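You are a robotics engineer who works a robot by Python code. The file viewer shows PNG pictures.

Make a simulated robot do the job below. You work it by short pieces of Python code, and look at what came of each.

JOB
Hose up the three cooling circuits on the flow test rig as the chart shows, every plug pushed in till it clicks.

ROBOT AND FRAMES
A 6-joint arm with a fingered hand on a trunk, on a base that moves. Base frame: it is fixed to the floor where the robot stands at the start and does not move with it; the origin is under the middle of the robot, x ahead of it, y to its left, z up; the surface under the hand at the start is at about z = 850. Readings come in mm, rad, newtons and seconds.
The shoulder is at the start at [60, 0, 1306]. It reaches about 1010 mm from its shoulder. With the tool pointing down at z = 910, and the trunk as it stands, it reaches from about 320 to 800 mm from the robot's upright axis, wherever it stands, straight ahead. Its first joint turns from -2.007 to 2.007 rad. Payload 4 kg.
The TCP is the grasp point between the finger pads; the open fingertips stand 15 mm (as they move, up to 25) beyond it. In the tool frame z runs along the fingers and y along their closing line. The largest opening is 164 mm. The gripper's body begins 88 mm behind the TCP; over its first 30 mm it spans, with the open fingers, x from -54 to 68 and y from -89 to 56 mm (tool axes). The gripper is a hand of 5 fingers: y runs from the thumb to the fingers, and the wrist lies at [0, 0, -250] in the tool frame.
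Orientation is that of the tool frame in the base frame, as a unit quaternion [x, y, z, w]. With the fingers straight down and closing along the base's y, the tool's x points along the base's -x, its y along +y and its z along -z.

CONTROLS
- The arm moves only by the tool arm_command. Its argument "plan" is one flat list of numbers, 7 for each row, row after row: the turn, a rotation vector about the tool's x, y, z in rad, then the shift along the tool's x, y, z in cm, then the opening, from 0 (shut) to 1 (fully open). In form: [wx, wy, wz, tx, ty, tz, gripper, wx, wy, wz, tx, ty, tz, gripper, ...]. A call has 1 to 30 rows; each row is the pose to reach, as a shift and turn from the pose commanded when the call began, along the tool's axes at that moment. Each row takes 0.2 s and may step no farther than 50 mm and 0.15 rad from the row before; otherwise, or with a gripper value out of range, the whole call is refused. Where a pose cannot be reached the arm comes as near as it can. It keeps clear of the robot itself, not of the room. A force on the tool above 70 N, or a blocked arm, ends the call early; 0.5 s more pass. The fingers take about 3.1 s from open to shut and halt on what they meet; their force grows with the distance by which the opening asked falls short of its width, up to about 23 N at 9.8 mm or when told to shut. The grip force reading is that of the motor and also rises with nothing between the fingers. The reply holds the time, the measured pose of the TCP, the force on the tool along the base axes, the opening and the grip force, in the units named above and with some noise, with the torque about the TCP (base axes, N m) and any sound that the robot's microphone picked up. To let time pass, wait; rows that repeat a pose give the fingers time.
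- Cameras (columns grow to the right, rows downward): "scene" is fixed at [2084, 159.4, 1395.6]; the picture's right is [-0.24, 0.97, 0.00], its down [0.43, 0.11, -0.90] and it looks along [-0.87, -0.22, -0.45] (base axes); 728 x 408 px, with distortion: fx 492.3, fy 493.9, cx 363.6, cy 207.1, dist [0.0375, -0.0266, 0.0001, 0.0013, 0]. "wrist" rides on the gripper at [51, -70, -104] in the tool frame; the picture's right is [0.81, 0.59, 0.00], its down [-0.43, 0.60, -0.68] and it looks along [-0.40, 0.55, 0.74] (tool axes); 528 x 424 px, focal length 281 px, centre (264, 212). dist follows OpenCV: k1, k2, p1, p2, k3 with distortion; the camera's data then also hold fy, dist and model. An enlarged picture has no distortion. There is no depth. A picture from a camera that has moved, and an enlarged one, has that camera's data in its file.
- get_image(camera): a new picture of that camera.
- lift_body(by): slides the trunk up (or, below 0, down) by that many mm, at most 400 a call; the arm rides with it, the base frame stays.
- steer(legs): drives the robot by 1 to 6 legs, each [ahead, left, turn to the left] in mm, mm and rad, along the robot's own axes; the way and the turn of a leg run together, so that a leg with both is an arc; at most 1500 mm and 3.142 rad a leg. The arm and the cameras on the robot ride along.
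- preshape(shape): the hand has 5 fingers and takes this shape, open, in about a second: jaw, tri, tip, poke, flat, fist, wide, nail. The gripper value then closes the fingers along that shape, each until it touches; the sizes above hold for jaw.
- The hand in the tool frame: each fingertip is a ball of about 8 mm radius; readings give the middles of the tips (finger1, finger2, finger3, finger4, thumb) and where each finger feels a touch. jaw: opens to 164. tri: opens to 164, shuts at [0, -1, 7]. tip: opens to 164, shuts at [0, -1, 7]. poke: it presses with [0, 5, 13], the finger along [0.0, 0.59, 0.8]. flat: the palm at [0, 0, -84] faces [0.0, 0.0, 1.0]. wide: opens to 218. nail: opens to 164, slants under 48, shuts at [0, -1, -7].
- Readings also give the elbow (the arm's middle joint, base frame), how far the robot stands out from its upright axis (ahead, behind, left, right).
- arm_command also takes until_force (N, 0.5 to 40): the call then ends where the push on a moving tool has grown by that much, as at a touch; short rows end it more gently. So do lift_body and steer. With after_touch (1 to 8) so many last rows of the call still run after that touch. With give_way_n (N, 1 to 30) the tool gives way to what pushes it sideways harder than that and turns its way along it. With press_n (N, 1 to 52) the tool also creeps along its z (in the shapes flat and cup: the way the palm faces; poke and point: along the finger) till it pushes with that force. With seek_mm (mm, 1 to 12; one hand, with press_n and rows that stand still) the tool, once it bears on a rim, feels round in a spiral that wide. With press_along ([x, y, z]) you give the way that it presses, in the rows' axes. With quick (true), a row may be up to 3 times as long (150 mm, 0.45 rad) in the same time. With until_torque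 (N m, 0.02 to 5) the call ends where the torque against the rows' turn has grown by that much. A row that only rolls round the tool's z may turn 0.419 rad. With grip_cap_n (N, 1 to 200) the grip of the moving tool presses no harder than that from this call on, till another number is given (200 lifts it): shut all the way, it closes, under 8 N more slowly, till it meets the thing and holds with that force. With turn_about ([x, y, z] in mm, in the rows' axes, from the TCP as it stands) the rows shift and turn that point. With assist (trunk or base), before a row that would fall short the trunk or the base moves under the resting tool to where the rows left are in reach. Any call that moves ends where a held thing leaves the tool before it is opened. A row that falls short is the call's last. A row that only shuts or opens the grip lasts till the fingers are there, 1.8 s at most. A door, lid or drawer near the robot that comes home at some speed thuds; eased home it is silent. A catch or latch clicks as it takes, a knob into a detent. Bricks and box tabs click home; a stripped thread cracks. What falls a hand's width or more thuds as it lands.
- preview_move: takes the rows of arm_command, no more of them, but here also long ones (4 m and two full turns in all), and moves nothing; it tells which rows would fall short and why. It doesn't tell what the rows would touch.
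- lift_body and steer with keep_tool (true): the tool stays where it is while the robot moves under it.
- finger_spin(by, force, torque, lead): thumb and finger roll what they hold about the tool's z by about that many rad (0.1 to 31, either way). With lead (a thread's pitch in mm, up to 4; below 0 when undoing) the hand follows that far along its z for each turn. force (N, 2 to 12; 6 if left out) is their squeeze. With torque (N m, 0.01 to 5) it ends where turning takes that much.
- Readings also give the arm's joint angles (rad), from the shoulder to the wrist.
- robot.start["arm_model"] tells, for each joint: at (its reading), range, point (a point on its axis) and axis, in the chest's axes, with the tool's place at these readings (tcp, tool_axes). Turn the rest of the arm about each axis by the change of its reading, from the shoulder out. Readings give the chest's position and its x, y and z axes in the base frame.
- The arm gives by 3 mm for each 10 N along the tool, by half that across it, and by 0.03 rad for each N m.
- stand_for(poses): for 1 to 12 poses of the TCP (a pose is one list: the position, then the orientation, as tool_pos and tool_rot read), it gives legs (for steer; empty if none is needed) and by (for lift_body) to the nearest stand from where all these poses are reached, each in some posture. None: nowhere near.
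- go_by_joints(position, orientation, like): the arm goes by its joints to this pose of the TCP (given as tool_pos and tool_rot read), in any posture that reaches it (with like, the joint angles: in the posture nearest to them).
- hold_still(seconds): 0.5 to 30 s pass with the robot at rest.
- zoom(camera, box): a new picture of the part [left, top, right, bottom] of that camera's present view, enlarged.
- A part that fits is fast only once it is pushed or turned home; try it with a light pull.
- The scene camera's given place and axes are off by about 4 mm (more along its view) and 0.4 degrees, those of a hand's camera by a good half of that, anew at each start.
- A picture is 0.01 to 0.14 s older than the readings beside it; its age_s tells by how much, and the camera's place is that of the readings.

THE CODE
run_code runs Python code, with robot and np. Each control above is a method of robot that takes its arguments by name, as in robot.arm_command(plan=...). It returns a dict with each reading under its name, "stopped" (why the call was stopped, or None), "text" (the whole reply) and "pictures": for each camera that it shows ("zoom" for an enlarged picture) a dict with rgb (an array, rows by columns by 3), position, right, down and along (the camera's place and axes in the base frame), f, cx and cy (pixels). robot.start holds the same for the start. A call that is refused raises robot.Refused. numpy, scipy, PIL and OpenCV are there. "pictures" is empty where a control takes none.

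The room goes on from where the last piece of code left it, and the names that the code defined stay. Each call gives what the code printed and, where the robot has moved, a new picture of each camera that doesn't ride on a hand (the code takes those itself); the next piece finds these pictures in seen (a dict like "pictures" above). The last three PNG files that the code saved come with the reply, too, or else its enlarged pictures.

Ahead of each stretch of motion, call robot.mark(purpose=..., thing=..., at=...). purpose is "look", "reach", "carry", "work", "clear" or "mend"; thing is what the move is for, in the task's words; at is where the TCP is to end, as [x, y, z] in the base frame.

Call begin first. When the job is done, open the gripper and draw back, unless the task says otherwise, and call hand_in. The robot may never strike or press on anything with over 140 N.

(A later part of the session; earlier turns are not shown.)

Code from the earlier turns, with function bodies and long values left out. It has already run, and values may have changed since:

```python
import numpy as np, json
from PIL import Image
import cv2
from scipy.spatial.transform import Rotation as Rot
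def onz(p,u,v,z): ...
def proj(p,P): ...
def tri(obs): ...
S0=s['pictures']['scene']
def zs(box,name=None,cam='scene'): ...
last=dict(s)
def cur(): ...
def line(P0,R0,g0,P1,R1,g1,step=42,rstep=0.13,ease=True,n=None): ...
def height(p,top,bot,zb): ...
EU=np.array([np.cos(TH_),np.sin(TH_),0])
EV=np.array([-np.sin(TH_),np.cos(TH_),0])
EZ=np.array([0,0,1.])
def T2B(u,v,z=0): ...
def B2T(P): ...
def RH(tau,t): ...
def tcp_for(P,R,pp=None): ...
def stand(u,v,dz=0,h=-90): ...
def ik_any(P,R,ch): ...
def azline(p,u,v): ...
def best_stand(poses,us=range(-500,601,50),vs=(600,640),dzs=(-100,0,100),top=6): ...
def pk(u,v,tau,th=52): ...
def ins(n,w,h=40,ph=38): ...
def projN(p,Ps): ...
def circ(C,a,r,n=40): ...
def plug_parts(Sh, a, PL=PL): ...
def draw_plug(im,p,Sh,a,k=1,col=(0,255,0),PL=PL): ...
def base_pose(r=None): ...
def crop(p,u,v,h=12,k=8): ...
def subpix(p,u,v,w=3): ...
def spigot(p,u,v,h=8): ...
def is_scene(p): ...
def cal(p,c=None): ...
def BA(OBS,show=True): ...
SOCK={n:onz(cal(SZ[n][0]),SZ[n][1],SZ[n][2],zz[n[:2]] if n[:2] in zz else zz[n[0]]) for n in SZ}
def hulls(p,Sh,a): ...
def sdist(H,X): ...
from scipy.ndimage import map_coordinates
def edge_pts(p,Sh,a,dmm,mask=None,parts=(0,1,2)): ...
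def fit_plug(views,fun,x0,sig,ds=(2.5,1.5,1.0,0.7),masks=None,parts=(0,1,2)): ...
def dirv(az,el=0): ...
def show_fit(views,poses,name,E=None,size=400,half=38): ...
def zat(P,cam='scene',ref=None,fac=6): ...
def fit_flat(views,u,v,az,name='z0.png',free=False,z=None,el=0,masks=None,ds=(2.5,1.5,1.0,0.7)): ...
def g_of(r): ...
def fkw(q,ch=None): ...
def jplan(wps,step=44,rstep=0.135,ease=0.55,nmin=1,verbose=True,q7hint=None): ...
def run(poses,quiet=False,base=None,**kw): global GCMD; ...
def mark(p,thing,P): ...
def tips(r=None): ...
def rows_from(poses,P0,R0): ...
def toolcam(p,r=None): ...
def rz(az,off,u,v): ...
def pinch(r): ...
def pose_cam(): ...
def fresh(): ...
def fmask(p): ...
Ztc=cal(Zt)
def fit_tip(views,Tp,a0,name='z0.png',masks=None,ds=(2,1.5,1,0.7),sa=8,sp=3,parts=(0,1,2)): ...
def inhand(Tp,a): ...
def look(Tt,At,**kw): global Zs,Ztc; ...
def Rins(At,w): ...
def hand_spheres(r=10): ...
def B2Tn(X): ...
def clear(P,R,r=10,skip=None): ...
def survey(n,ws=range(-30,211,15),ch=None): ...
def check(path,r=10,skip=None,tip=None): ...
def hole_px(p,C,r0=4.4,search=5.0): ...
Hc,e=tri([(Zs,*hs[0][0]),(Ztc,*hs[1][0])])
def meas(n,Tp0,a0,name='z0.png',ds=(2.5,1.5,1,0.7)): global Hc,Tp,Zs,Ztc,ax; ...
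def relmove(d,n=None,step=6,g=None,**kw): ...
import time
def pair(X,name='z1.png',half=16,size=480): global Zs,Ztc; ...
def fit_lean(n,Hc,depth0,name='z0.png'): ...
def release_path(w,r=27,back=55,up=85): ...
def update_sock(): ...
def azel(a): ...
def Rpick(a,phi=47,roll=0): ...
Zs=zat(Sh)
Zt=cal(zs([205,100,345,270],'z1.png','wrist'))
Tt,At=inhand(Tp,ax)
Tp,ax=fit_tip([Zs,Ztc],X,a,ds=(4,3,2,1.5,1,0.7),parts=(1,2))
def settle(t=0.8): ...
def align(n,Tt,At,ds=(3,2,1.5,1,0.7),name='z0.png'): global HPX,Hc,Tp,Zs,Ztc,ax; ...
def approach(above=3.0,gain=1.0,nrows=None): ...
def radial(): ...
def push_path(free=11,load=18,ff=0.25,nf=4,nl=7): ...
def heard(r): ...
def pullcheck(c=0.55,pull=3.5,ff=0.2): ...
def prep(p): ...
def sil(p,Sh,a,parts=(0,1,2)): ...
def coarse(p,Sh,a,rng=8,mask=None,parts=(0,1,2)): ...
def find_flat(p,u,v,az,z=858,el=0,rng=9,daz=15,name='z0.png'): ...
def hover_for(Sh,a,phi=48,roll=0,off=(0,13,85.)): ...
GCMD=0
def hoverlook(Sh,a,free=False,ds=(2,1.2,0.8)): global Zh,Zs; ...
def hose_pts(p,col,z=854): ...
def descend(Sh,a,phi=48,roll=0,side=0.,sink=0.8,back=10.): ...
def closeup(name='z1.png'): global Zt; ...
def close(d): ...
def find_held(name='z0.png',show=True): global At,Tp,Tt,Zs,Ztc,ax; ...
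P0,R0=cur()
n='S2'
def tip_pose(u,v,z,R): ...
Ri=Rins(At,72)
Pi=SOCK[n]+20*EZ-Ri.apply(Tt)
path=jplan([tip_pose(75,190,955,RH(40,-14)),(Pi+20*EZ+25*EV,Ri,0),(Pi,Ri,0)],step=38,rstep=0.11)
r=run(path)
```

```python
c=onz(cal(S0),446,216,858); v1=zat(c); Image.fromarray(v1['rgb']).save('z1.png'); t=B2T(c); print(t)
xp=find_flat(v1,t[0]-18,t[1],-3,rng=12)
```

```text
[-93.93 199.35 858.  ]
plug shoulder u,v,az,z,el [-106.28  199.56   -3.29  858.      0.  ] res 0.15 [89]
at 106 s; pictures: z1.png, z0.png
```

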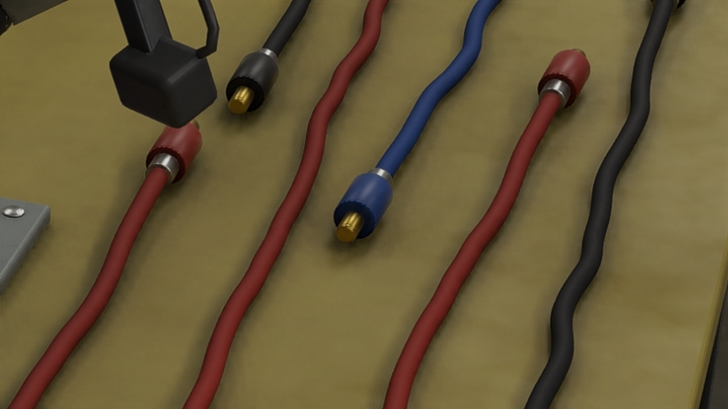

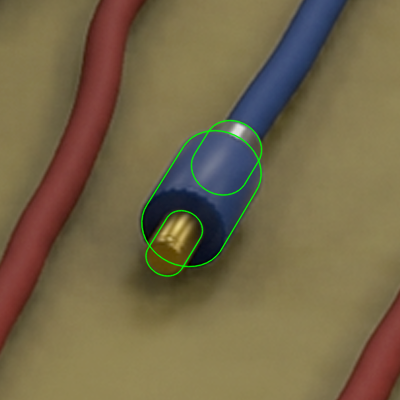

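```python
a=dirv(xp[2]); Sh=T2B(xp[0],xp[1],858); Ph,Rp=hover_for(Sh,a,54,off=(0,13,78.))
P0,R0=cur()
path=jplan([(P0+45*EV+8*EZ,R0,g_of(18)),(T2B(-10,190,990),RH(35,-5),g_of(38)),(Ph+25*EZ,Rp,g_of(45)),(Ph,Rp,g_of(45))])
check(path); print(np.array([B2T(P) for P,R,g in path])[::2])
mark('mend','second blue hose, first plug (slipped out)',Ph)
r=run(path); settle(); fresh(); xp=hoverlook(Sh,a)
Wr=cal(robot.get_image(camera='wrist')['pictures']['wrist']); X=hose_pts(Wr,'red')
for u in (-115,-130,-145):
    m=(abs(X[:,0]-u)<3)&(X[:,1]>225)&(X[:,1]<280); m2=(abs(X[:,0]-u)<3)&(X[:,1]<190)&(X[:,1]>150); print(u,X[m,1].mean().round(1) if m.any() else None,X[m2,1].mean().round(1) if m2.any() else None)
```

```text
rows 20 joint margins [1.07 0.92 0.4  1.45 0.68 0.84] q end [0.14 0.82 0.   2.14 1.22 0.67 0.3 ]
min clearance (43, 'table') at row 20 of 20
[[ 106.4    68.5  1019.13]
 [  76.59  120.87 1028.07]
 [  40.54  145.98 1016.07]
 [  19.93  165.94 1005.09]
 [   5.39  179.87  996.82]
 [ -18.09  194.32  987.14]
 [ -60.49  208.36  977.43]
 [-100.    216.71  971.84]
 [-131.06  212.72  968.11]
 [-141.21  201.27  939.68]]
t 110.3 stop None pos [1005.5, 105.8, 930.4] F [-0.9, -0.4, 0.4] T [-0.01, -0.05, -0.03] w 75.1 gf 0.0 q [0.143, 0.806, 0.0, 2.152, 1.23, 0.674, 0.288]
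plug shoulder u,v,az,z,el [-105.53  197.85  356.26  858.     -0.  ] res 0.26 [159]
-115 246.2 None
-130 247.6 168.9
-145 248.3 166.5
at 110 s; pictures: scene, w0.png, z0.png
```

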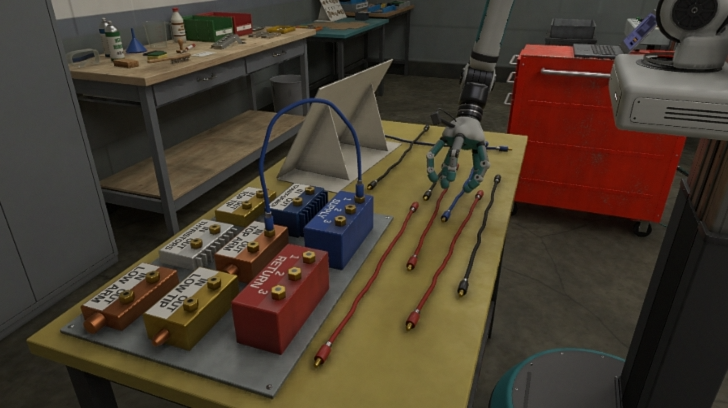

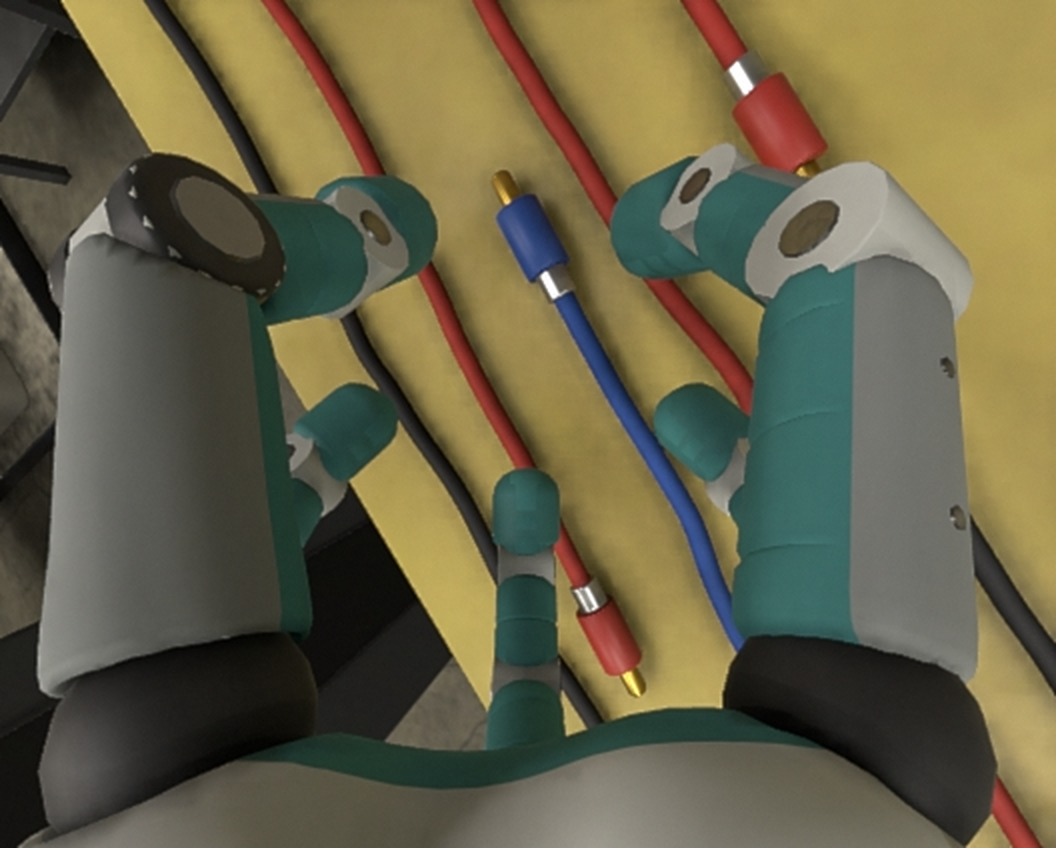

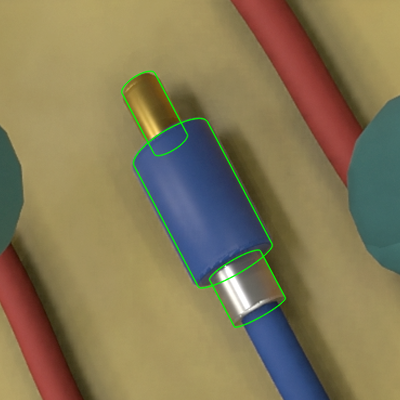

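```python
def descend(Sh,a,phi=54,roll=0,side=0.,sink=0.8,back=11.5,r=24.5,yaw=0):
    R,nn=Rpick(a,phi,roll); R=Rot.from_rotvec(-nn*np.radians(yaw))*R; lat=np.cross(nn,a)
    Pg=Sh-back*a+sink*nn-R.apply([0,0.809*(r-0.7),6.3]); sd=side if isinstance(side,np.ndarray) else lat*side
    P0,R0=cur(); g=g_of(r); W=[(Pg-nn*26-a*5+sd,g_of(r+2)),(Pg-nn*12-a*1+sd,g),(Pg-nn*4+sd,g),(Pg-nn*1+sd*0.4,g),(Pg,g)]
    return line(P0,R0,GCMD,W[0][0],R,W[0][1],step=18,ease=False,rstep=0.1)+[(P,R,g) for P,g in W[1:]],nn
a=dirv(xp[2]); Sh=T2B(xp[0],xp[1]+0.5,858)
path,nn=descend(Sh,a,side=2*EV,yaw=-4); mark('mend','second blue hose, first plug',path[-1][0])
r=run(path); print(r['fingertips'],r.get('touch'),[B2T(t) for t in tips()[1:3]]); closeup()
```

```text
t 112.2 stop None pos [1044.6, 96.1, 874.6] F [-1.1, 0.9, 0.2] T [0.03, 0.0, 0.02] w 31.4 gf 0.1 q [0.042, 0.96, 0.0, 2.1, 1.522, 0.63, 0.141]
[[17.8, -6.7, 3.8], [12.3, 15.9, 4.9], [-12.2, 15.0, 4.7], [-17.4, -6.3, 3.7], [-0.8, -21.1, 3.7]] None [array([-115.35,  186.75,  861.31]), array([-111.42,  210.94,  862.  ])]
at 112 s; pictures: scene, z1.png
```

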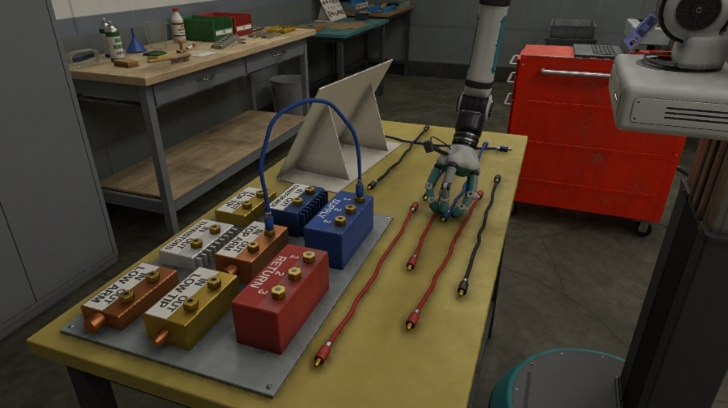

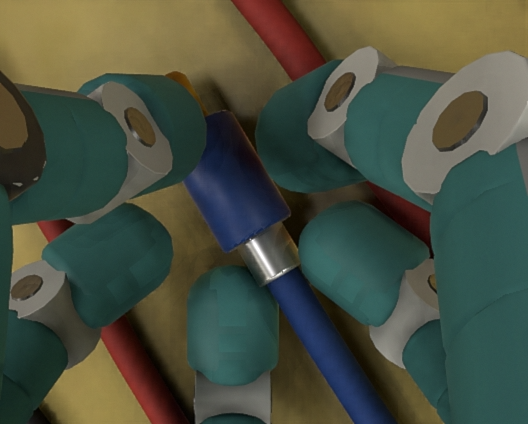

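```python
P0,R0=cur()
r=run([(P0-EZ*1.3*i,R0,GCMD) for i in range(1,6)],until_force=3); print(r['fingertips'],r.get('touch'),[B2T(t) for t in tips()[1:3]]); closeup()
Zs=zat(cur()[0]); Image.fromarray(Zs['rgb']).save('z2.png')
```

```text
t 113.5 stop stopped in row 2: the force on the tool changed by as much as was asked; the commanded pose now lies on the row's line, as far along as the tool got pos [1044.6, 95.8, 876.0] F [0.2, -0.8, 2.9] T [-0.02, 0.01, 0.01] w 32.8 gf 0.0 q [0.042, 0.956, 0.0, 2.101, 1.52, 0.628, 0.145]
[[23.3, -7.4, 7.4], [14.7, 20.0, 5.2], [-14.1, 19.7, 7.3], [-22.7, -7.3, 6.5], [-0.1, -25.6, 7.1]] [None, [14.3, 26.2, 12.0], [-14.0, 27.4, 12.9], None, None] [array([-118.76,  184.5 ,  860.07]), array([-113.39,  212.83,  858.53])]
at 113 s; pictures: scene, z1.png, z2.png
```

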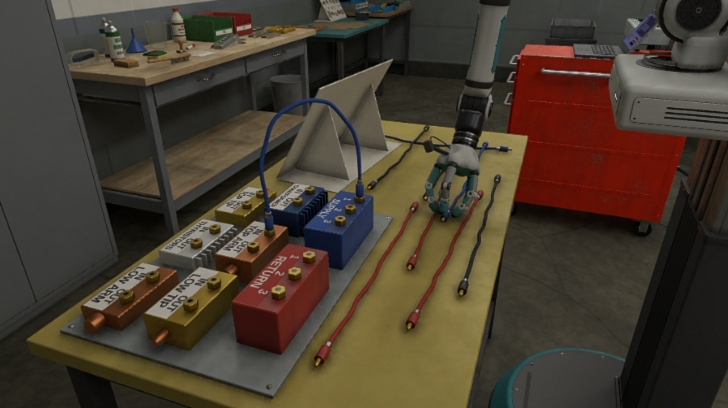

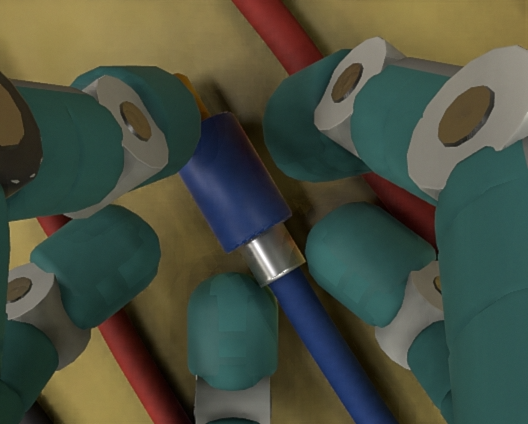

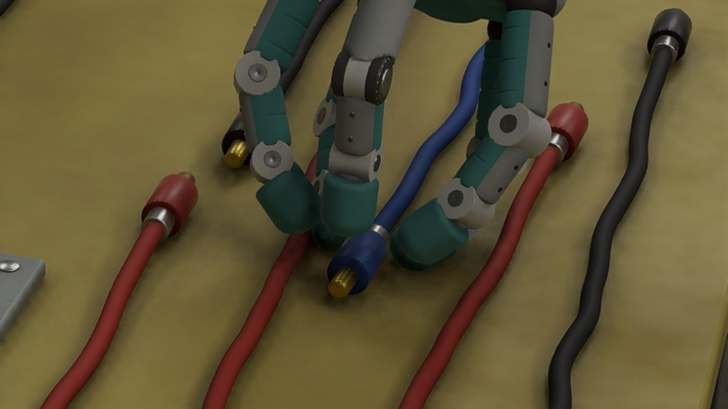

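```python
P0,R0=cur(); d=-3.8*EZ
r=run([(P0+d*0.5,R0,g_of(21)),(P0+d*0.9,R0,g_of(18)),(P0+d,R0,g_of(15.5)),(P0+d,R0,g_of(15.5)),(P0+d,R0,g_of(15.5))]); print(r['fingertips'],r.get('touch'),[B2T(t) for t in tips()[1:3]]); closeup()
Zs=zat(cur()[0]); Image.fromarray(Zs['rgb']).save('z2.png')
```

```text
t 115.2 stop None pos [1044.7, 95.5, 871.3] F [-0.1, -0.4, 3.0] T [-0.02, -0.07, 0.0] w 21.3 gf 4.6 q [0.042, 0.967, 0.0, 2.093, 1.525, 0.632, 0.138]
[[10.8, -3.8, 2.3], [9.2, 8.3, 3.2], [-8.9, 8.1, 2.4], [-9.9, -2.4, 2.6], [0.2, -9.5, 1.7]] None [array([-109.6 ,  188.52,  863.81]), array([-107.5 ,  206.5 ,  864.59])]
at 116 s; pictures: scene, z1.png, z2.png
```

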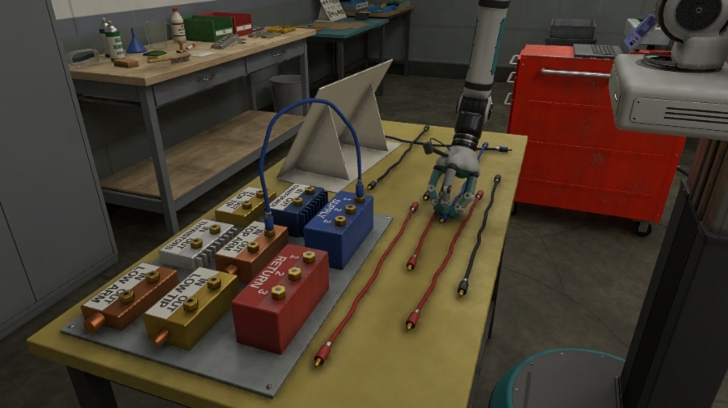

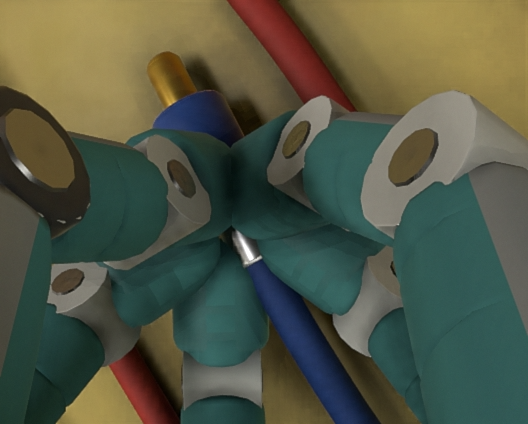

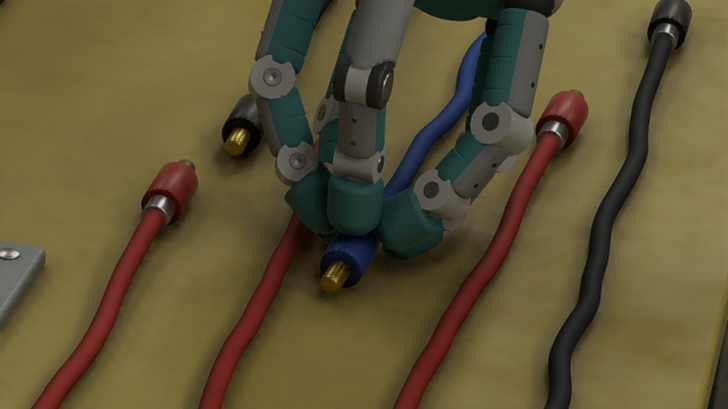

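```python
def pinch_report():
    P,R=cur(); f=np.array(last['fingertips']); m=(f[1]+f[2])/2; sh=Tt-39*At; v=m-sh; s_=v@At; off=v-s_*At
    n_=np.cross(At,[1,0,0]); n_/=np.linalg.norm(n_); 
    if n_[1]<0:n_=-n_
    print('spacing',round(np.linalg.norm(f[1]-f[2]),1),'behind shoulder',round(-s_,1),'axis outside pinch by',round(-off@n_,1),'side',round(-off[0],1))
X,e=tri([(Zs,331,283),(Zt,165,63)]); print(B2T(X),e)
Tp,ax=fit_tip([Zs,Zt],X,dirv(-4,-5),ds=(2,1.5,1,0.7),parts=(1,2),sa=6); Tt,At=inhand(Tp,ax); pinch_report()
```

```text
[-63.24 193.07 856.18] [0.9625974725302097, 0.9625974725303311]
tip [-61.87 192.76 856.4 ] axis(uvz) [ 0.99 -0.11  0.01] res 0.2 [76, 65] | tool: shoulder [-0.44  6.69 14.13] axis [-0.02 -0.81  0.58] phi 54.5
spacing 18.1 behind shoulder 7.8 axis outside pinch by 8.3 side -0.4
at 116 s; pictures: z0.png
```

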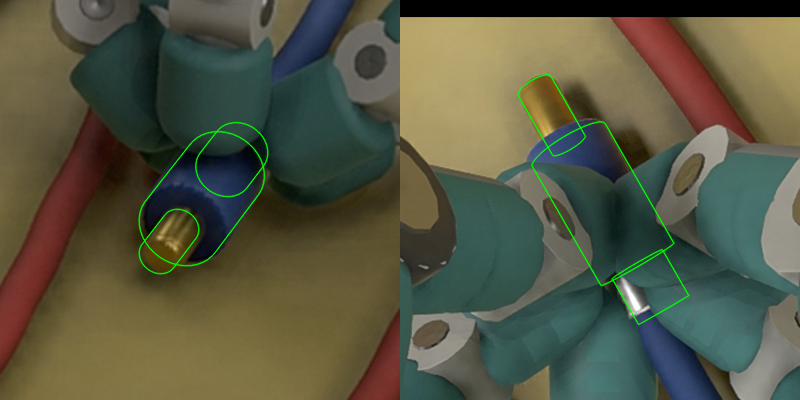

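```python
P0,R0=cur(); a=dirv(-5.5)
mark('mend','second blue hose, first plug',P0+3.3*EZ+4*a)
r=run([(P0+3.5*EZ,R0,g_of(24.5)),(P0+3.8*EZ+2*a,R0,g_of(24.5)),(P0+3.3*EZ+4*a,R0,g_of(24.5)),(P0+3.3*EZ+4*a,R0,g_of(24.5))]); print(r['fingertips'],r.get('touch'),[B2T(t) for t in tips()[1:3]])
closeup('z0.png')
P0,R0=cur(); d=-2.5*EZ
r=run([(P0+d*0.7,R0,g_of(21.5)),(P0+d,R0,g_of(18.5)),(P0+d,R0,g_of(18.5)),(P0+d,R0,g_of(18.5))],grip_cap_n=2); print(r['fingertips'],r.get('touch'),[B2T(t) for t in tips()[1:3]]); closeup()
Zs=zat(cur()[0]); Image.fromarray(Zs['rgb']).save('z2.png')
```

```text
t 117.2 stop None pos [1048.1, 94.8, 873.8] F [-0.8, 1.1, 3.6] T [-0.03, 0.07, -0.02] w 33.3 gf 0.0 q [0.03, 0.958, 0.0, 2.098, 1.531, 0.627, 0.145]
[[23.2, -7.2, 7.5], [13.8, 18.7, 6.0], [-14.5, 19.0, 5.7], [-22.7, -7.3, 5.5], [0.4, -24.2, 5.9]] [None, [12.6, 25.8, 10.5], [-14.0, 25.0, 10.1], None, None] [array([-113.52,  184.54,  857.95]), array([-110.15,  212.64,  858.07])]
t 122.9 stop None pos [1046.6, 94.4, 870.3] F [-1.9, -0.6, 3.0] T [0.0, 0.03, 0.04] w 30.1 gf 2.2 q [0.031, 0.967, 0.0, 2.093, 1.534, 0.627, 0.14]
[[18.2, -6.2, 5.0], [12.4, 14.5, 5.1], [-12.1, 14.9, 4.4], [-18.4, -5.9, 5.2], [0.4, -22.2, 5.9]] [None, [10.5, 22.7, 11.0], [-10.7, 22.2, 10.3], None, None] [array([-111.91,  185.  ,  857.61]), array([-109.38,  209.38,  858.03])]
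at 123 s; pictures: scene, z0.png, z1.png, z2.png
```

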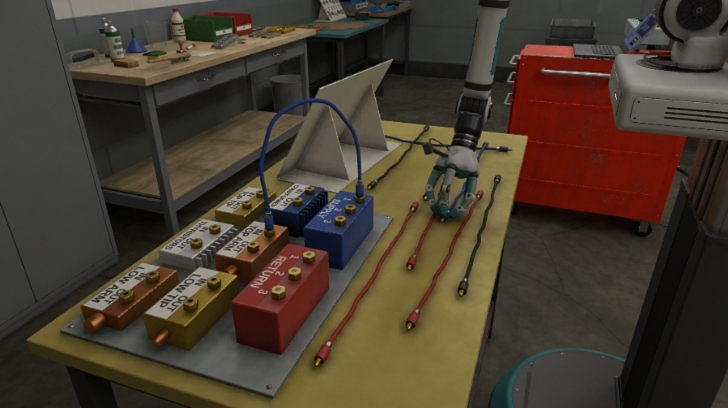

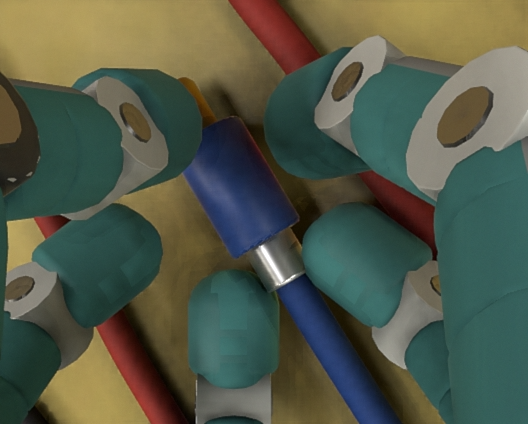

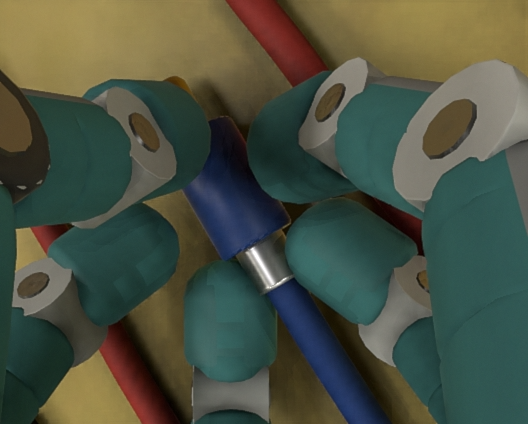

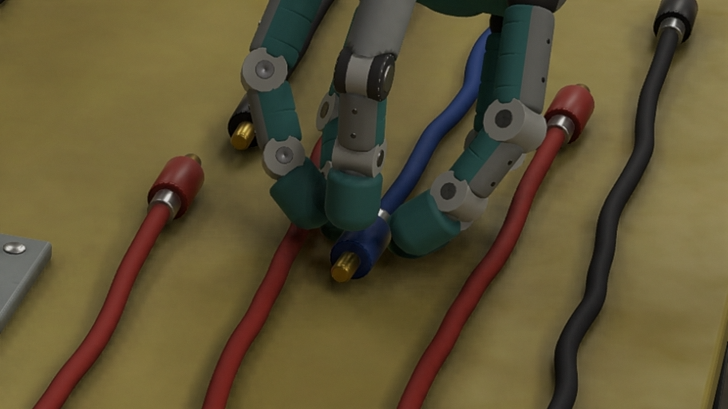

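```python
P0,R0=cur()
r=run([(P0+0.6*EZ,R0,g_of(16.5))]*2,grip_cap_n=3); print(r['fingertips'],r.get('touch'),[B2T(t) for t in tips()[1:3]]); closeup('z0.png')
P0,R0=cur()
r=run([(P0+h*EZ,R0,GCMD) for h in (1.5,4,9,15,18)]); print(r['fingertips'],r.get('touch'),[B2T(t) for t in tips()[1:3]]); closeup()
Zs=zat(cur()[0]); Image.fromarray(Zs['rgb']).save('z2.png')
```

```text
t 128.3 stop None pos [1048.6, 95.6, 871.4] F [-0.2, -0.2, 1.3] T [0.03, 0.0, 0.02] w 16.8 gf 0.1 q [0.03, 0.967, 0.0, 2.094, 1.538, 0.628, 0.138]
[[13.4, -4.9, 5.8], [11.1, 13.0, 6.6], [-10.9, 12.6, 6.5], [-14.6, -5.1, 4.9], [-0.6, -15.9, 7.1]] [None, [11.7, 20.9, 12.5], None, None, None] [array([-107.79,  187.4 ,  858.38]), array([-104.6 ,  209.17,  858.78])]
t 130.0 stop None pos [1048.9, 94.4, 888.9] F [0.5, -0.5, -0.5] T [0.01, 0.02, -0.02] w 17.1 gf 0.1 q [0.028, 0.915, 0.0, 2.122, 1.506, 0.628, 0.178]
[[15.0, -5.5, 7.8], [10.3, 14.1, 6.4], [-10.3, 14.0, 7.2], [-14.8, -5.2, 7.2], [-0.6, -15.9, 7.1]] None [array([-108.27,  187.16,  875.4 ]), array([-104.98,  207.51,  874.89])]
at 130 s; pictures: scene, z0.png, z1.png, z2.png
```

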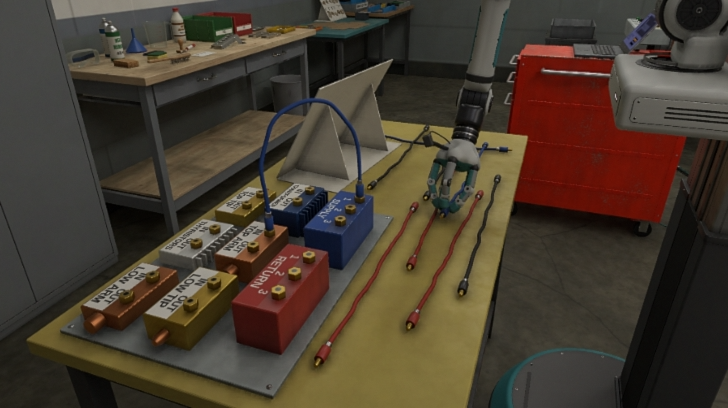

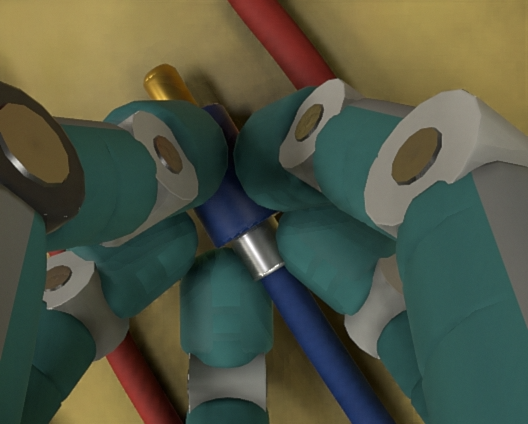

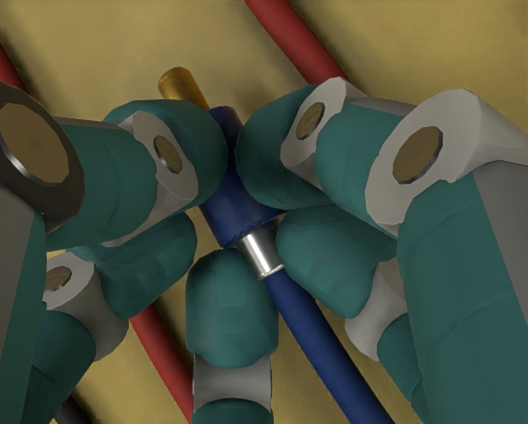

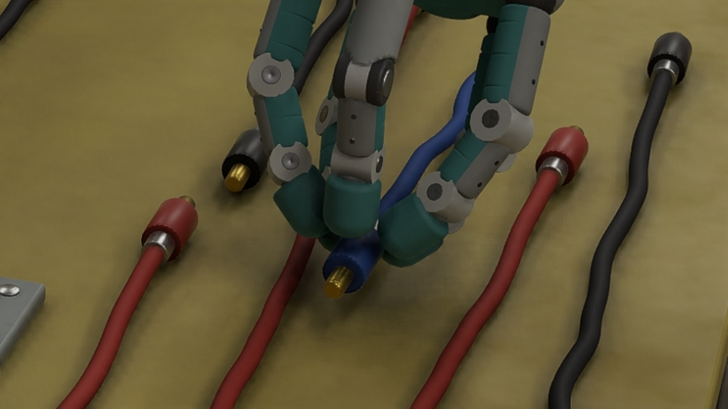

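```python
X,e=tri([(Zs,333,289),(Zt,175,78)]); print(B2T(X),e)
Tp,ax=fit_tip([Zs,Zt],X,dirv(-4,-5),ds=(2,1.5,1,0.7),parts=(0,1,2),sa=6,name=None); Tt,At=inhand(Tp,ax); pinch_report()
P0,R0=cur()
r=run([(P0+5*EZ,R0,g_of(14)),(P0+10*EZ,R0,g_of(12.5)),(P0+12*EZ,R0,g_of(12.5))],grip_cap_n=8); print(r['fingertips'],r.get('touch')); closeup(); find_held(); pinch_report()
```

```text
[-60.61 193.25 870.35] [1.0675372234348588, 1.0675372234349882]
tip [-58.97 192.56 868.91] axis(uvz) [ 0.99 -0.13 -0.07] res 0.12 [48, 63] | tool: shoulder [-1.54  8.78 14.8 ] axis [-0.   -0.76  0.65] phi 49.8
spacing 20.6 behind shoulder 9.2 axis outside pinch by 2.7 side -1.5
t 131.3 stop None pos [1048.1, 94.6, 901.0] F [0.0, -0.1, -0.5] T [-0.03, -0.03, -0.02] w 13.0 gf 2.9 q [0.031, 0.88, 0.0, 2.14, 1.48, 0.63, 0.208]
[[10.6, -4.1, 6.8], [11.2, 10.5, 7.6], [-10.3, 11.2, 7.1], [-11.7, -3.1, 5.9], [0.1, -12.9, 6.0]] None
coarse 52 0 1.52 1.93 e 0.6
tip [-57.72 193.41 883.27] axis(uvz) [ 0.99 -0.12 -0.03] res 0.18 [68, 60] | tool: shoulder [-1.44  6.01 16.52] axis [-0.01 -0.79  0.61] phi 52.2
spacing 21.5 behind shoulder 9.5 axis outside pinch by 4.3 side -1.8
at 132 s; pictures: scene, z1.png, z0.png
```

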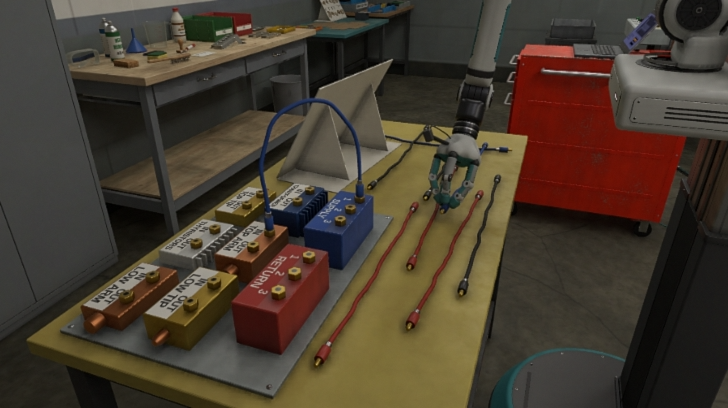

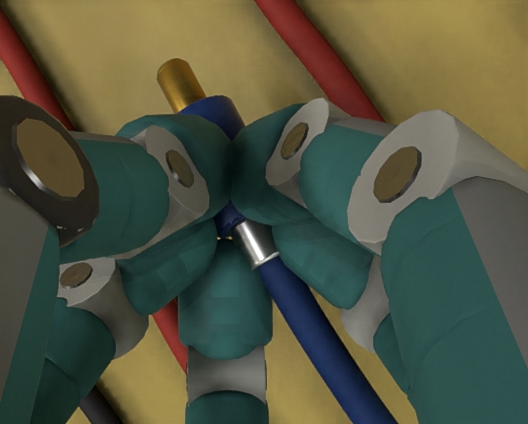

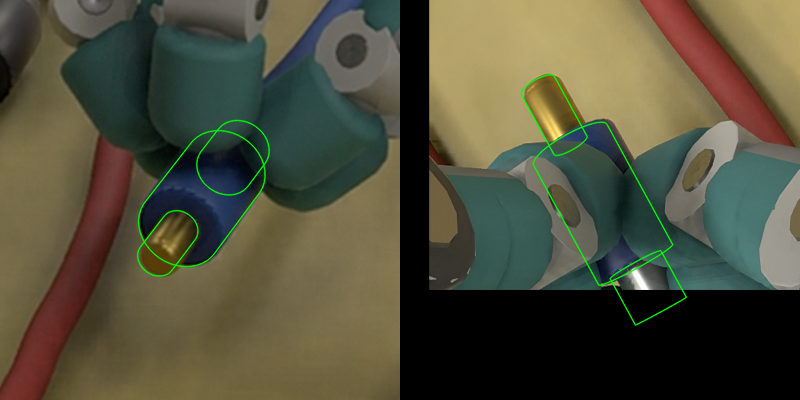

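```python
P0,R0=cur()
r=run([(P0+5*EZ,R0,g_of(10.5)),(P0+10*EZ,R0,g_of(9)),(P0+12*EZ,R0,g_of(9))],grip_cap_n=8); print(r['fingertips'],r.get('touch')); closeup(); find_held(); pinch_report()
```

```text
t 134.3 stop None pos [1048.4, 94.5, 913.5] F [-0.1, 0.9, -0.3] T [0.0, 0.01, 0.03] w 0.0 gf 1.2 q [0.028, 0.845, 0.0, 2.157, 1.459, 0.632, 0.237]
[[9.0, -1.2, 11.4], [9.8, 11.2, 8.2], [-12.8, 12.1, 7.9], [-12.2, -2.5, 6.8], [-0.5, -8.6, 8.6]] [None, None, [-10.5, 7.0, 12.5], None, None]
coarse 28 -8 1.5 1.89 e 0.8
tip [-59.59 199.03 880.44] axis(uvz) [ 0.94 -0.03 -0.34] res 0.19 [86, 42] | tool: shoulder [-3.56  7.74 17.47] axis [-0.09 -0.55  0.83] phi 33.7
spacing 22.6 behind shoulder 10.2 axis outside pinch by 2.0 side -1.1
at 135 s; pictures: scene, z1.png, z0.png
```

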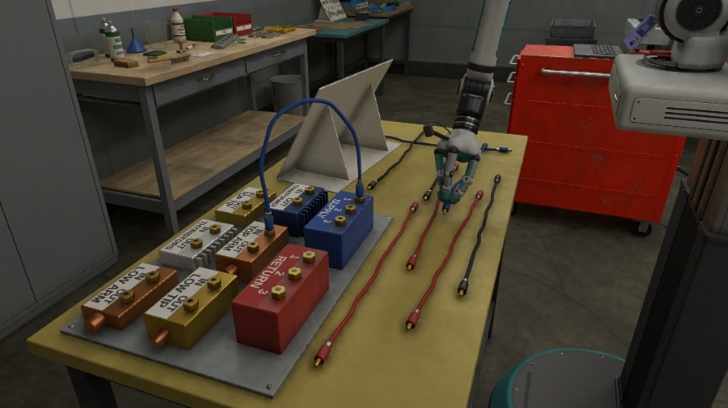

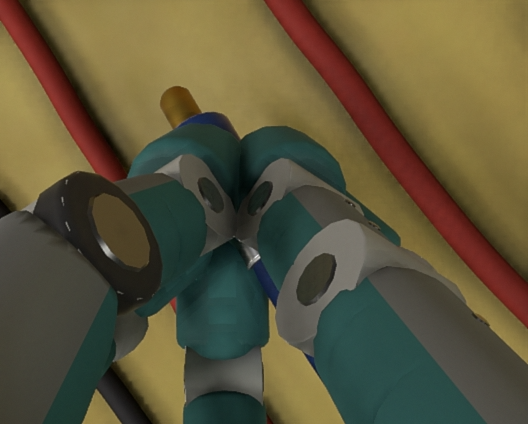

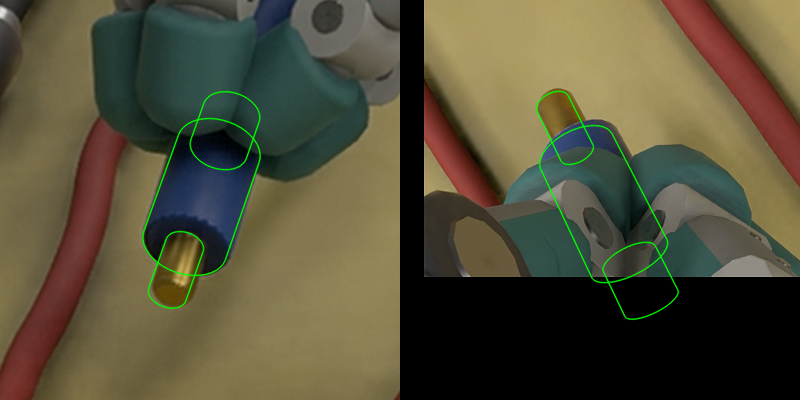

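```python
def approach(above=3.0,gain=1.0,nrows=None):
    P0,R0=cur(); Rc,_=Rot.align_vectors([-EZ],[ax]); Rc=Rot.from_rotvec(Rc.as_rotvec()*gain)
    tl=R0.inv().apply(Tp-P0); tgt=Hc+above*EZ; k=nrows or max(2,int(np.ceil(np.linalg.norm(tgt-Tp)/7)),int(np.ceil(Rc.magnitude()/0.06))+1); path=[]
    for i in range(1,k+1):
        f=i/k; fl=min(1,i/max(1,k-1)); R=Rot.from_rotvec(Rc.as_rotvec()*fl)*R0
        t=Tp+np.r_[(tgt-Tp)[:2]*fl,(tgt-Tp)[2]*f]; path.append((t-R.apply(tl),R,GCMD))
    return path
def push_path(free=11,load=18,ff=0.25,nf=4,nl=7):
    P0,R0=cur(); rd=radial()
    return [(P0-EZ*free*i/nf,R0,GCMD) for i in range(1,nf+1)]+[(P0-EZ*free-(EZ+ff*rd)*load*i/nl,R0,GCMD) for i in range(1,nl+1)]
def tip_pose(u,v,z,R): return T2B(u,v,z)-R.apply(Tt),R,GCMD
settle(1.5); find_held(); pinch_report()
n='S2'; Ri=Rins(At,72); Pi=SOCK[n]+20*EZ-Ri.apply(Tt)
path=jplan([tip_pose(70,190,955,RH(40,-8)),(Pi+20*EZ+25*EV,Ri,GCMD),(Pi,Ri,GCMD)],step=38,rstep=0.11)
check(path); print(np.array([B2T(P+R.apply(Tt)) for P,R,g in path])[::3])
mark('carry','second blue hose, first plug to SUPPLY 2',Pi)
r=run(path); settle(); print(r['fingertips'],r.get('touch')); d=align(n,Tt,At)
```

```text
coarse 32 -8 1.43 2.11 e 0.6
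tip [-59.53 199.08 880.09] axis(uvz) [ 0.93 -0.03 -0.37] res 0.2 [92, 44] | tool: shoulder [-3.7   7.08 17.33] axis [-0.09 -0.53  0.84] phi 32.4
spacing 22.6 behind shoulder 10.4 axis outside pinch by 1.1 side -1.2
rows 20 joint margins [1.17 0.97 0.42 1.45 0.78 0.95] q end [-0.76  0.81  0.    1.66 -0.98  0.6   2.03]
min clearance (44, 'S1*') at row 20 of 20
[[-51.18 201.56 883.57]
 [ 19.37 237.31 911.68]
 [ 51.72 259.44 926.12]
 [ 62.63 238.91 937.95]
 [ 70.7  180.42 958.33]
 [ 74.69 117.55 977.72]
 [103.83  45.55 973.63]]
t 139.8 stop None pos [1247.8, -71.6, 1018.6] F [0.2, -0.3, -0.7] T [-0.02, -0.03, -0.04] w 0.0 gf 4.7 q [-0.761, 0.81, 0.0, 1.656, -0.986, 0.604, 2.044]
[[7.5, -0.1, 10.2], [7.7, 11.6, 7.4], [-10.9, 10.3, 7.8], [-9.9, -1.9, 7.9], [-0.6, -7.4, 7.7]] None
tip [101.06  38.86 966.31] axis(uvz) [-0.02 -0.03 -1.  ] res 0.19 [23, 25] | tool: shoulder [-5.1   5.72 18.56] axis [-0.1  -0.5   0.86] phi 30.3
hole [104.62  39.35 948.36] vs map [1.57 0.78 0.86] e 0.19 r,score [(np.float64(5.19), 0.36), (np.float64(5.24), 0.45)] | hole-tip [  3.56   0.49 -17.96] tilt 2.3
at 140 s; pictures: scene, z0.png
```

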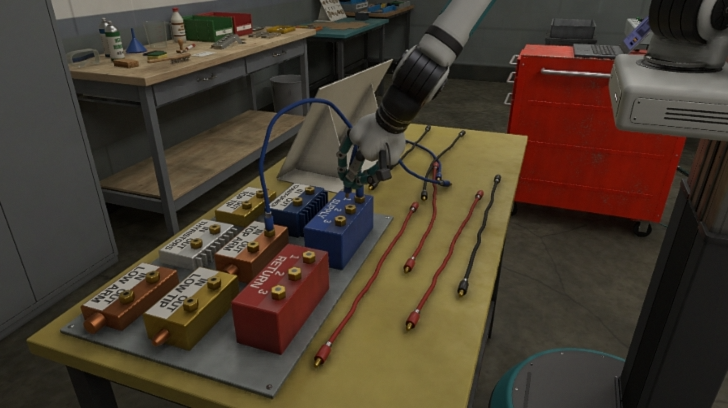

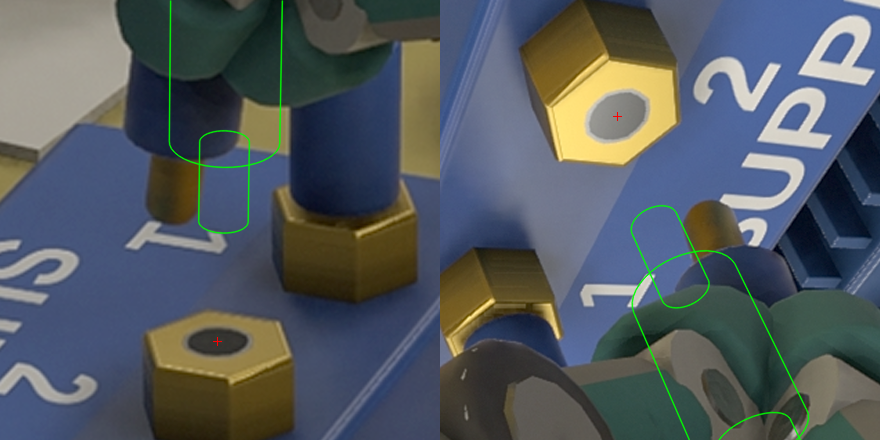

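```python
Zo=zs([370,110,540,215],'z1.png'); Zo2=zs([430,130,728,408],'z2.png')
```

```text
at 140 s; pictures: z1.png, z2.png
```

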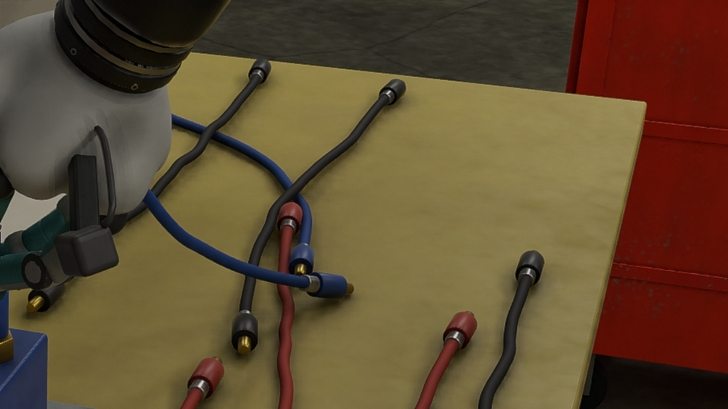

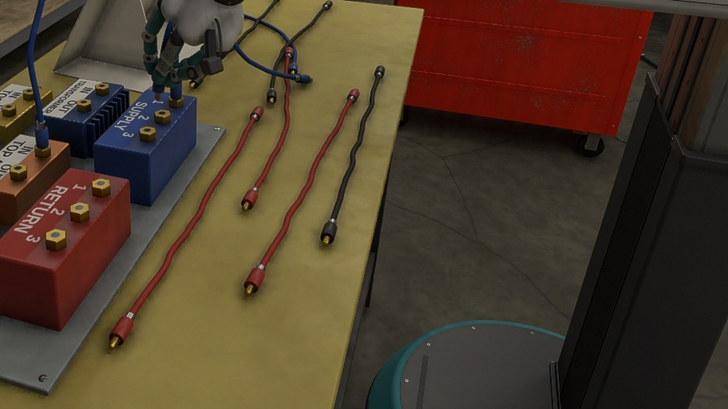

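```python
def align(n,ds=(1.5,1,0.7),name='z0.png',px=None,rng=10,sa=5):
    global Zs,Ztc,Tp,ax,Hc,Tt,At
    P,R=fresh(); X=P+R.apply(Tt); a=R.apply(At); C=SOCK[n]
    if px is None:
        Wr=robot.get_image(camera='wrist')['pictures']['wrist']
        Ztc=zat((X+C)/2+8*EZ,'wrist',Wr,fac=3); Zs=zat((X+C)/2+10*EZ)
        best=None; piv=X-47*a; ms=[fmask(Zs),fmask(Ztc)]
        # search over swings about the pinch, scored in both views
        e1=np.cross(a,[0.3,0.5,0.8]); e1/=np.linalg.norm(e1); e2=np.cross(a,e1)
        for i in range(-16,17,4):
            for j in range(-16,17,4):
                aa=a+np.radians(i)*e1+np.radians(j)*e2; aa/=np.linalg.norm(aa); Sh=piv+8*aa
                o=[coarse(p,Sh,aa,3.6,m,parts=(1,2)) for p,m in zip((Zs,Ztc),ms)]
                Xc,e=tri([(p,*(proj(p,Sh+39*aa)+D)) for p,(D,_) in zip((Zs,Ztc),o)]); sco=o[0][1]+o[1][1]-0.15*e[0]
                if best is None or sco>best[0]: best=(sco,Xc,aa,i,j,e[0])
        X,a=best[1],best[2]; print('coarse',round(best[0],2),best[3:5],round(best[5],2))
    else:
        X,e=tri([(Zs,*px[0]),(Ztc,*px[1])]); piv=P+R.apply(Tt-47*At); a=(X-piv)/np.linalg.norm(X-piv); print('e',e)
    Tp,ax=fit_tip([Zs,Ztc],X,a,ds=ds,parts=(1,2),name=None,sa=sa); Tt,At=inhand(Tp,ax); pinch_report()
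    hs=[hole_px(p,C) for p in (Zs,Ztc)]; Hc,e=tri([(Zs,*hs[0][0]),(Ztc,*hs[1][0])])
    print('hole',B2T(Hc),'vs map',B2T(Hc)-B2T(C),'e',round(e[0],2),'r,score',[(float(round(h[1],2)),round(h[2],2)) for h in hs],'| hole-tip',B2T(Hc)-B2T(Tp),'tilt',round(np.degrees(np.arccos(-ax[2])),1))
    tl=[]
    for p,h in zip((Zs,Ztc),hs):
        M=(Tp+Hc)/2+10*EZ; c=proj(p,M); sc=p['f']/((M-p['position'])@p['along']); hh=34*sc; k=440/(2*hh)
        q=dict(p); q['f']=p['f']*k; q['cx']=(p['cx']-c[0]+hh)*k; q['cy']=(p['cy']-c[1]+hh)*k
        im=cv2.warpAffine(p['rgb'],np.array([[k,0,(hh-c[0])*k],[0,k,(hh-c[1])*k]]),(440,440),flags=cv2.INTER_CUBIC); im=(255*(im/255.)**0.75).astype(np.uint8)
        draw_plug(im,q,Tp-39*ax,ax); pc=(h[0]-c+hh)*k; cv2.drawMarker(im,(int(round(pc[0])),int(round(pc[1]))),(255,0,0),0,9); tl.append(im)
    Image.fromarray(np.hstack(tl)).save(name)
    return Hc-Tp
t0=time.time(); d=align(n); print(time.time()-t0)
```

```text
coarse 3.2 (4, 8) 0.05
tip [104.71  31.99 968.32] axis(uvz) [-0.   -0.15 -0.99] res 0.14 [70, 61] | tool: shoulder [-1.33  7.12 17.94] axis [-0.03 -0.42  0.91] phi 24.9
spacing 18.6 behind shoulder 11.0 axis outside pinch by 0.9 side 0.6
hole [104.6   39.35 948.35] vs map [1.56 0.78 0.85] e 0.18 r,score [(5.19, 0.36), (5.25, 0.45)] | hole-tip [ -0.11   7.36 -19.98] tilt 8.5
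2.3519413471221924
at 140 s; pictures: z0.png
```

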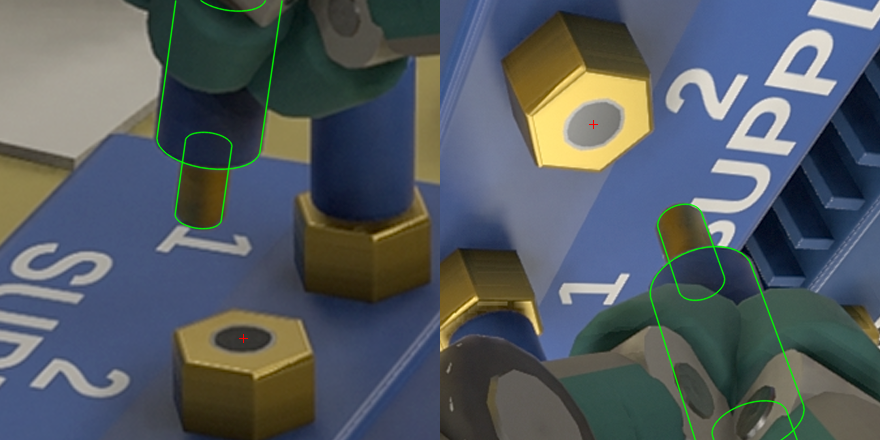

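```python
path=approach(3.0,0.8); mark('carry','second blue hose, first plug to SUPPLY 2',path[-1][0]); check(path,skip=n)
r=run(path); settle(); pair(Hc+5*EZ,half=18)
```

```text
min clearance (34, 'S1*') at row 3 of 3
t 141.2 stop None pos [1245.3, -71.0, 1002.7] F [0.6, 0.3, 0.4] T [0.02, 0.0, -0.01] w 0.0 gf 4.8 q [-0.73, 0.848, 0.0, 1.585, -0.75, 0.618, 1.789]
at 141 s; pictures: scene, z1.png
```

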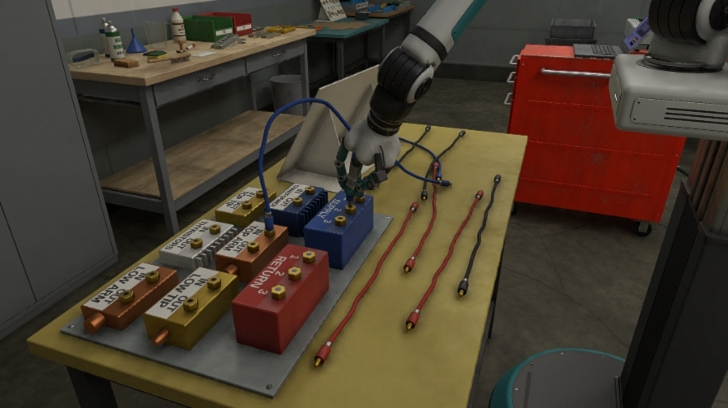

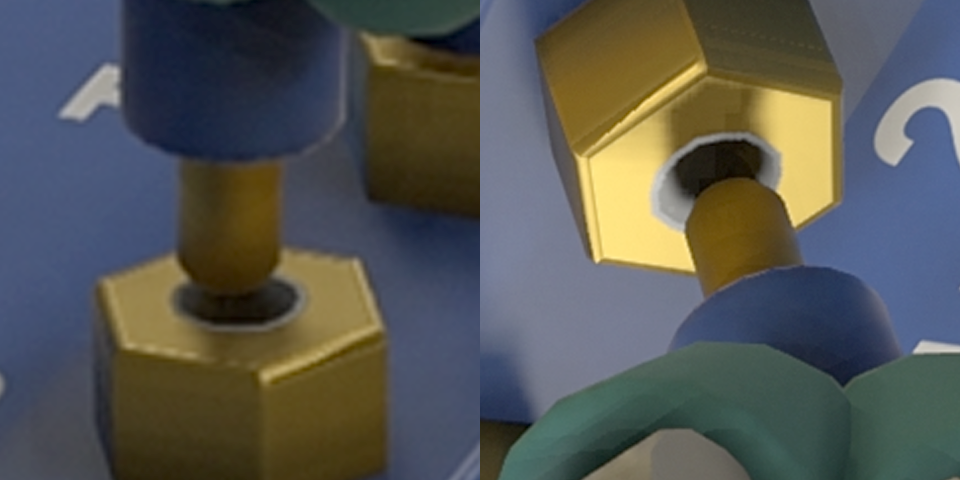

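```python
def fine(n,name='z0.png'):
    """tip against hole from the pair just taken; the hole is known in the scene view and re-found in the wrist view"""
    global Tp,ax
    P,R=fresh(); X=Hc+3*EZ; a=-EZ; ms=[]; cs=[]
    for p in (Zs,Ztc):
        # rim of the hole: use only its free half
        im=p['rgb'].astype(np.float32); sc=p['f']/((Hc-p['position'])@p['along'])
        ch=cv2.GaussianBlur((im[...,0]+im[...,1]-2*im[...,2])/(im.sum(2)+25),(0,0),0.8); c0=proj(p,Hc)
        up=proj(p,Hc+EZ)-c0; up/=np.linalg.norm(up); un=projN(p,circ(Hc,EZ,1.0,48))-c0
        un=un[(un@up)/np.linalg.norm(un,axis=1)<0.25]
        smp=lambda Q:map_coordinates(ch,[Q[...,1],Q[...,0]],order=1,mode='nearest')
        g=np.arange(-3*sc,3*sc+.1,sc/8); D=np.stack(np.meshgrid(g,g),-1).reshape(-1,2)+c0
        if is_scene(p): D=c0[None]
        sco=(np.clip(smp(D[:,None]+5.8*un[None]),0,0.45)-np.abs(smp(D[:,None]+4.8*un[None]))).mean(1); c=D[sco.argmax()]; cs.append(c)
        m=fmask(p).astype(np.uint8); cv2.fillPoly(m,[(projN(p,circ(Hc,EZ,6.3,30))-c0+c).astype(np.int32)],1); ms.append(m>0)
    views=[]
    for p,c in zip((Zs,Ztc),cs):
        q=dict(p); sh=c-proj(p,Hc); q['cx']=p['cx']+sh[0]; q['cy']=p['cy']+sh[1]; views.append(q)
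    o=[coarse(p,X-39*a,a,3,m,parts=(1,2)) for p,m in zip(views,ms)]
    X,e=tri([(p,*(proj(p,X)+D)) for p,(D,_) in zip(views,o)])
    Tp,ax=fit_tip(views,X,a,ds=(1.2,0.8,0.6),parts=(1,2),name=None,sa=2.5,masks=ms)
    tl=[]
    for p in views:
        M=Hc+9*EZ; c=proj(p,M); sc=p['f']/((M-p['position'])@p['along']); hh=20*sc; k=440/(2*hh)
        q=dict(p); q['f']=p['f']*k; q['cx']=(p['cx']-c[0]+hh)*k; q['cy']=(p['cy']-c[1]+hh)*k
        im=cv2.warpAffine(p['rgb'],np.array([[k,0,(hh-c[0])*k],[0,k,(hh-c[1])*k]]),(440,440),flags=cv2.INTER_CUBIC); im=(255*(im/255.)**0.75).astype(np.uint8)
        draw_plug(im,q,Tp-39*ax,ax); cv2.polylines(im,[(projN(q,circ(Hc,EZ,5.3))*16).astype(np.int32)],True,(255,0,0),1,cv2.LINE_AA,4); tl.append(im)
    Image.fromarray(np.hstack(tl)).save(name); print('hole-tip',B2T(Hc)-B2T(Tp)); return Hc-Tp
d=fine(n)
```

```text
tip [104.08  38.29 949.98] axis(uvz) [ 0.04 -0.01 -1.  ] res 0.12 [59, 42] | tool: shoulder [-3.35  8.54 19.33] axis [ 0.   -0.46  0.89] phi 27.1
hole-tip [ 0.52  1.06 -1.63]
at 141 s; pictures: z0.png
```

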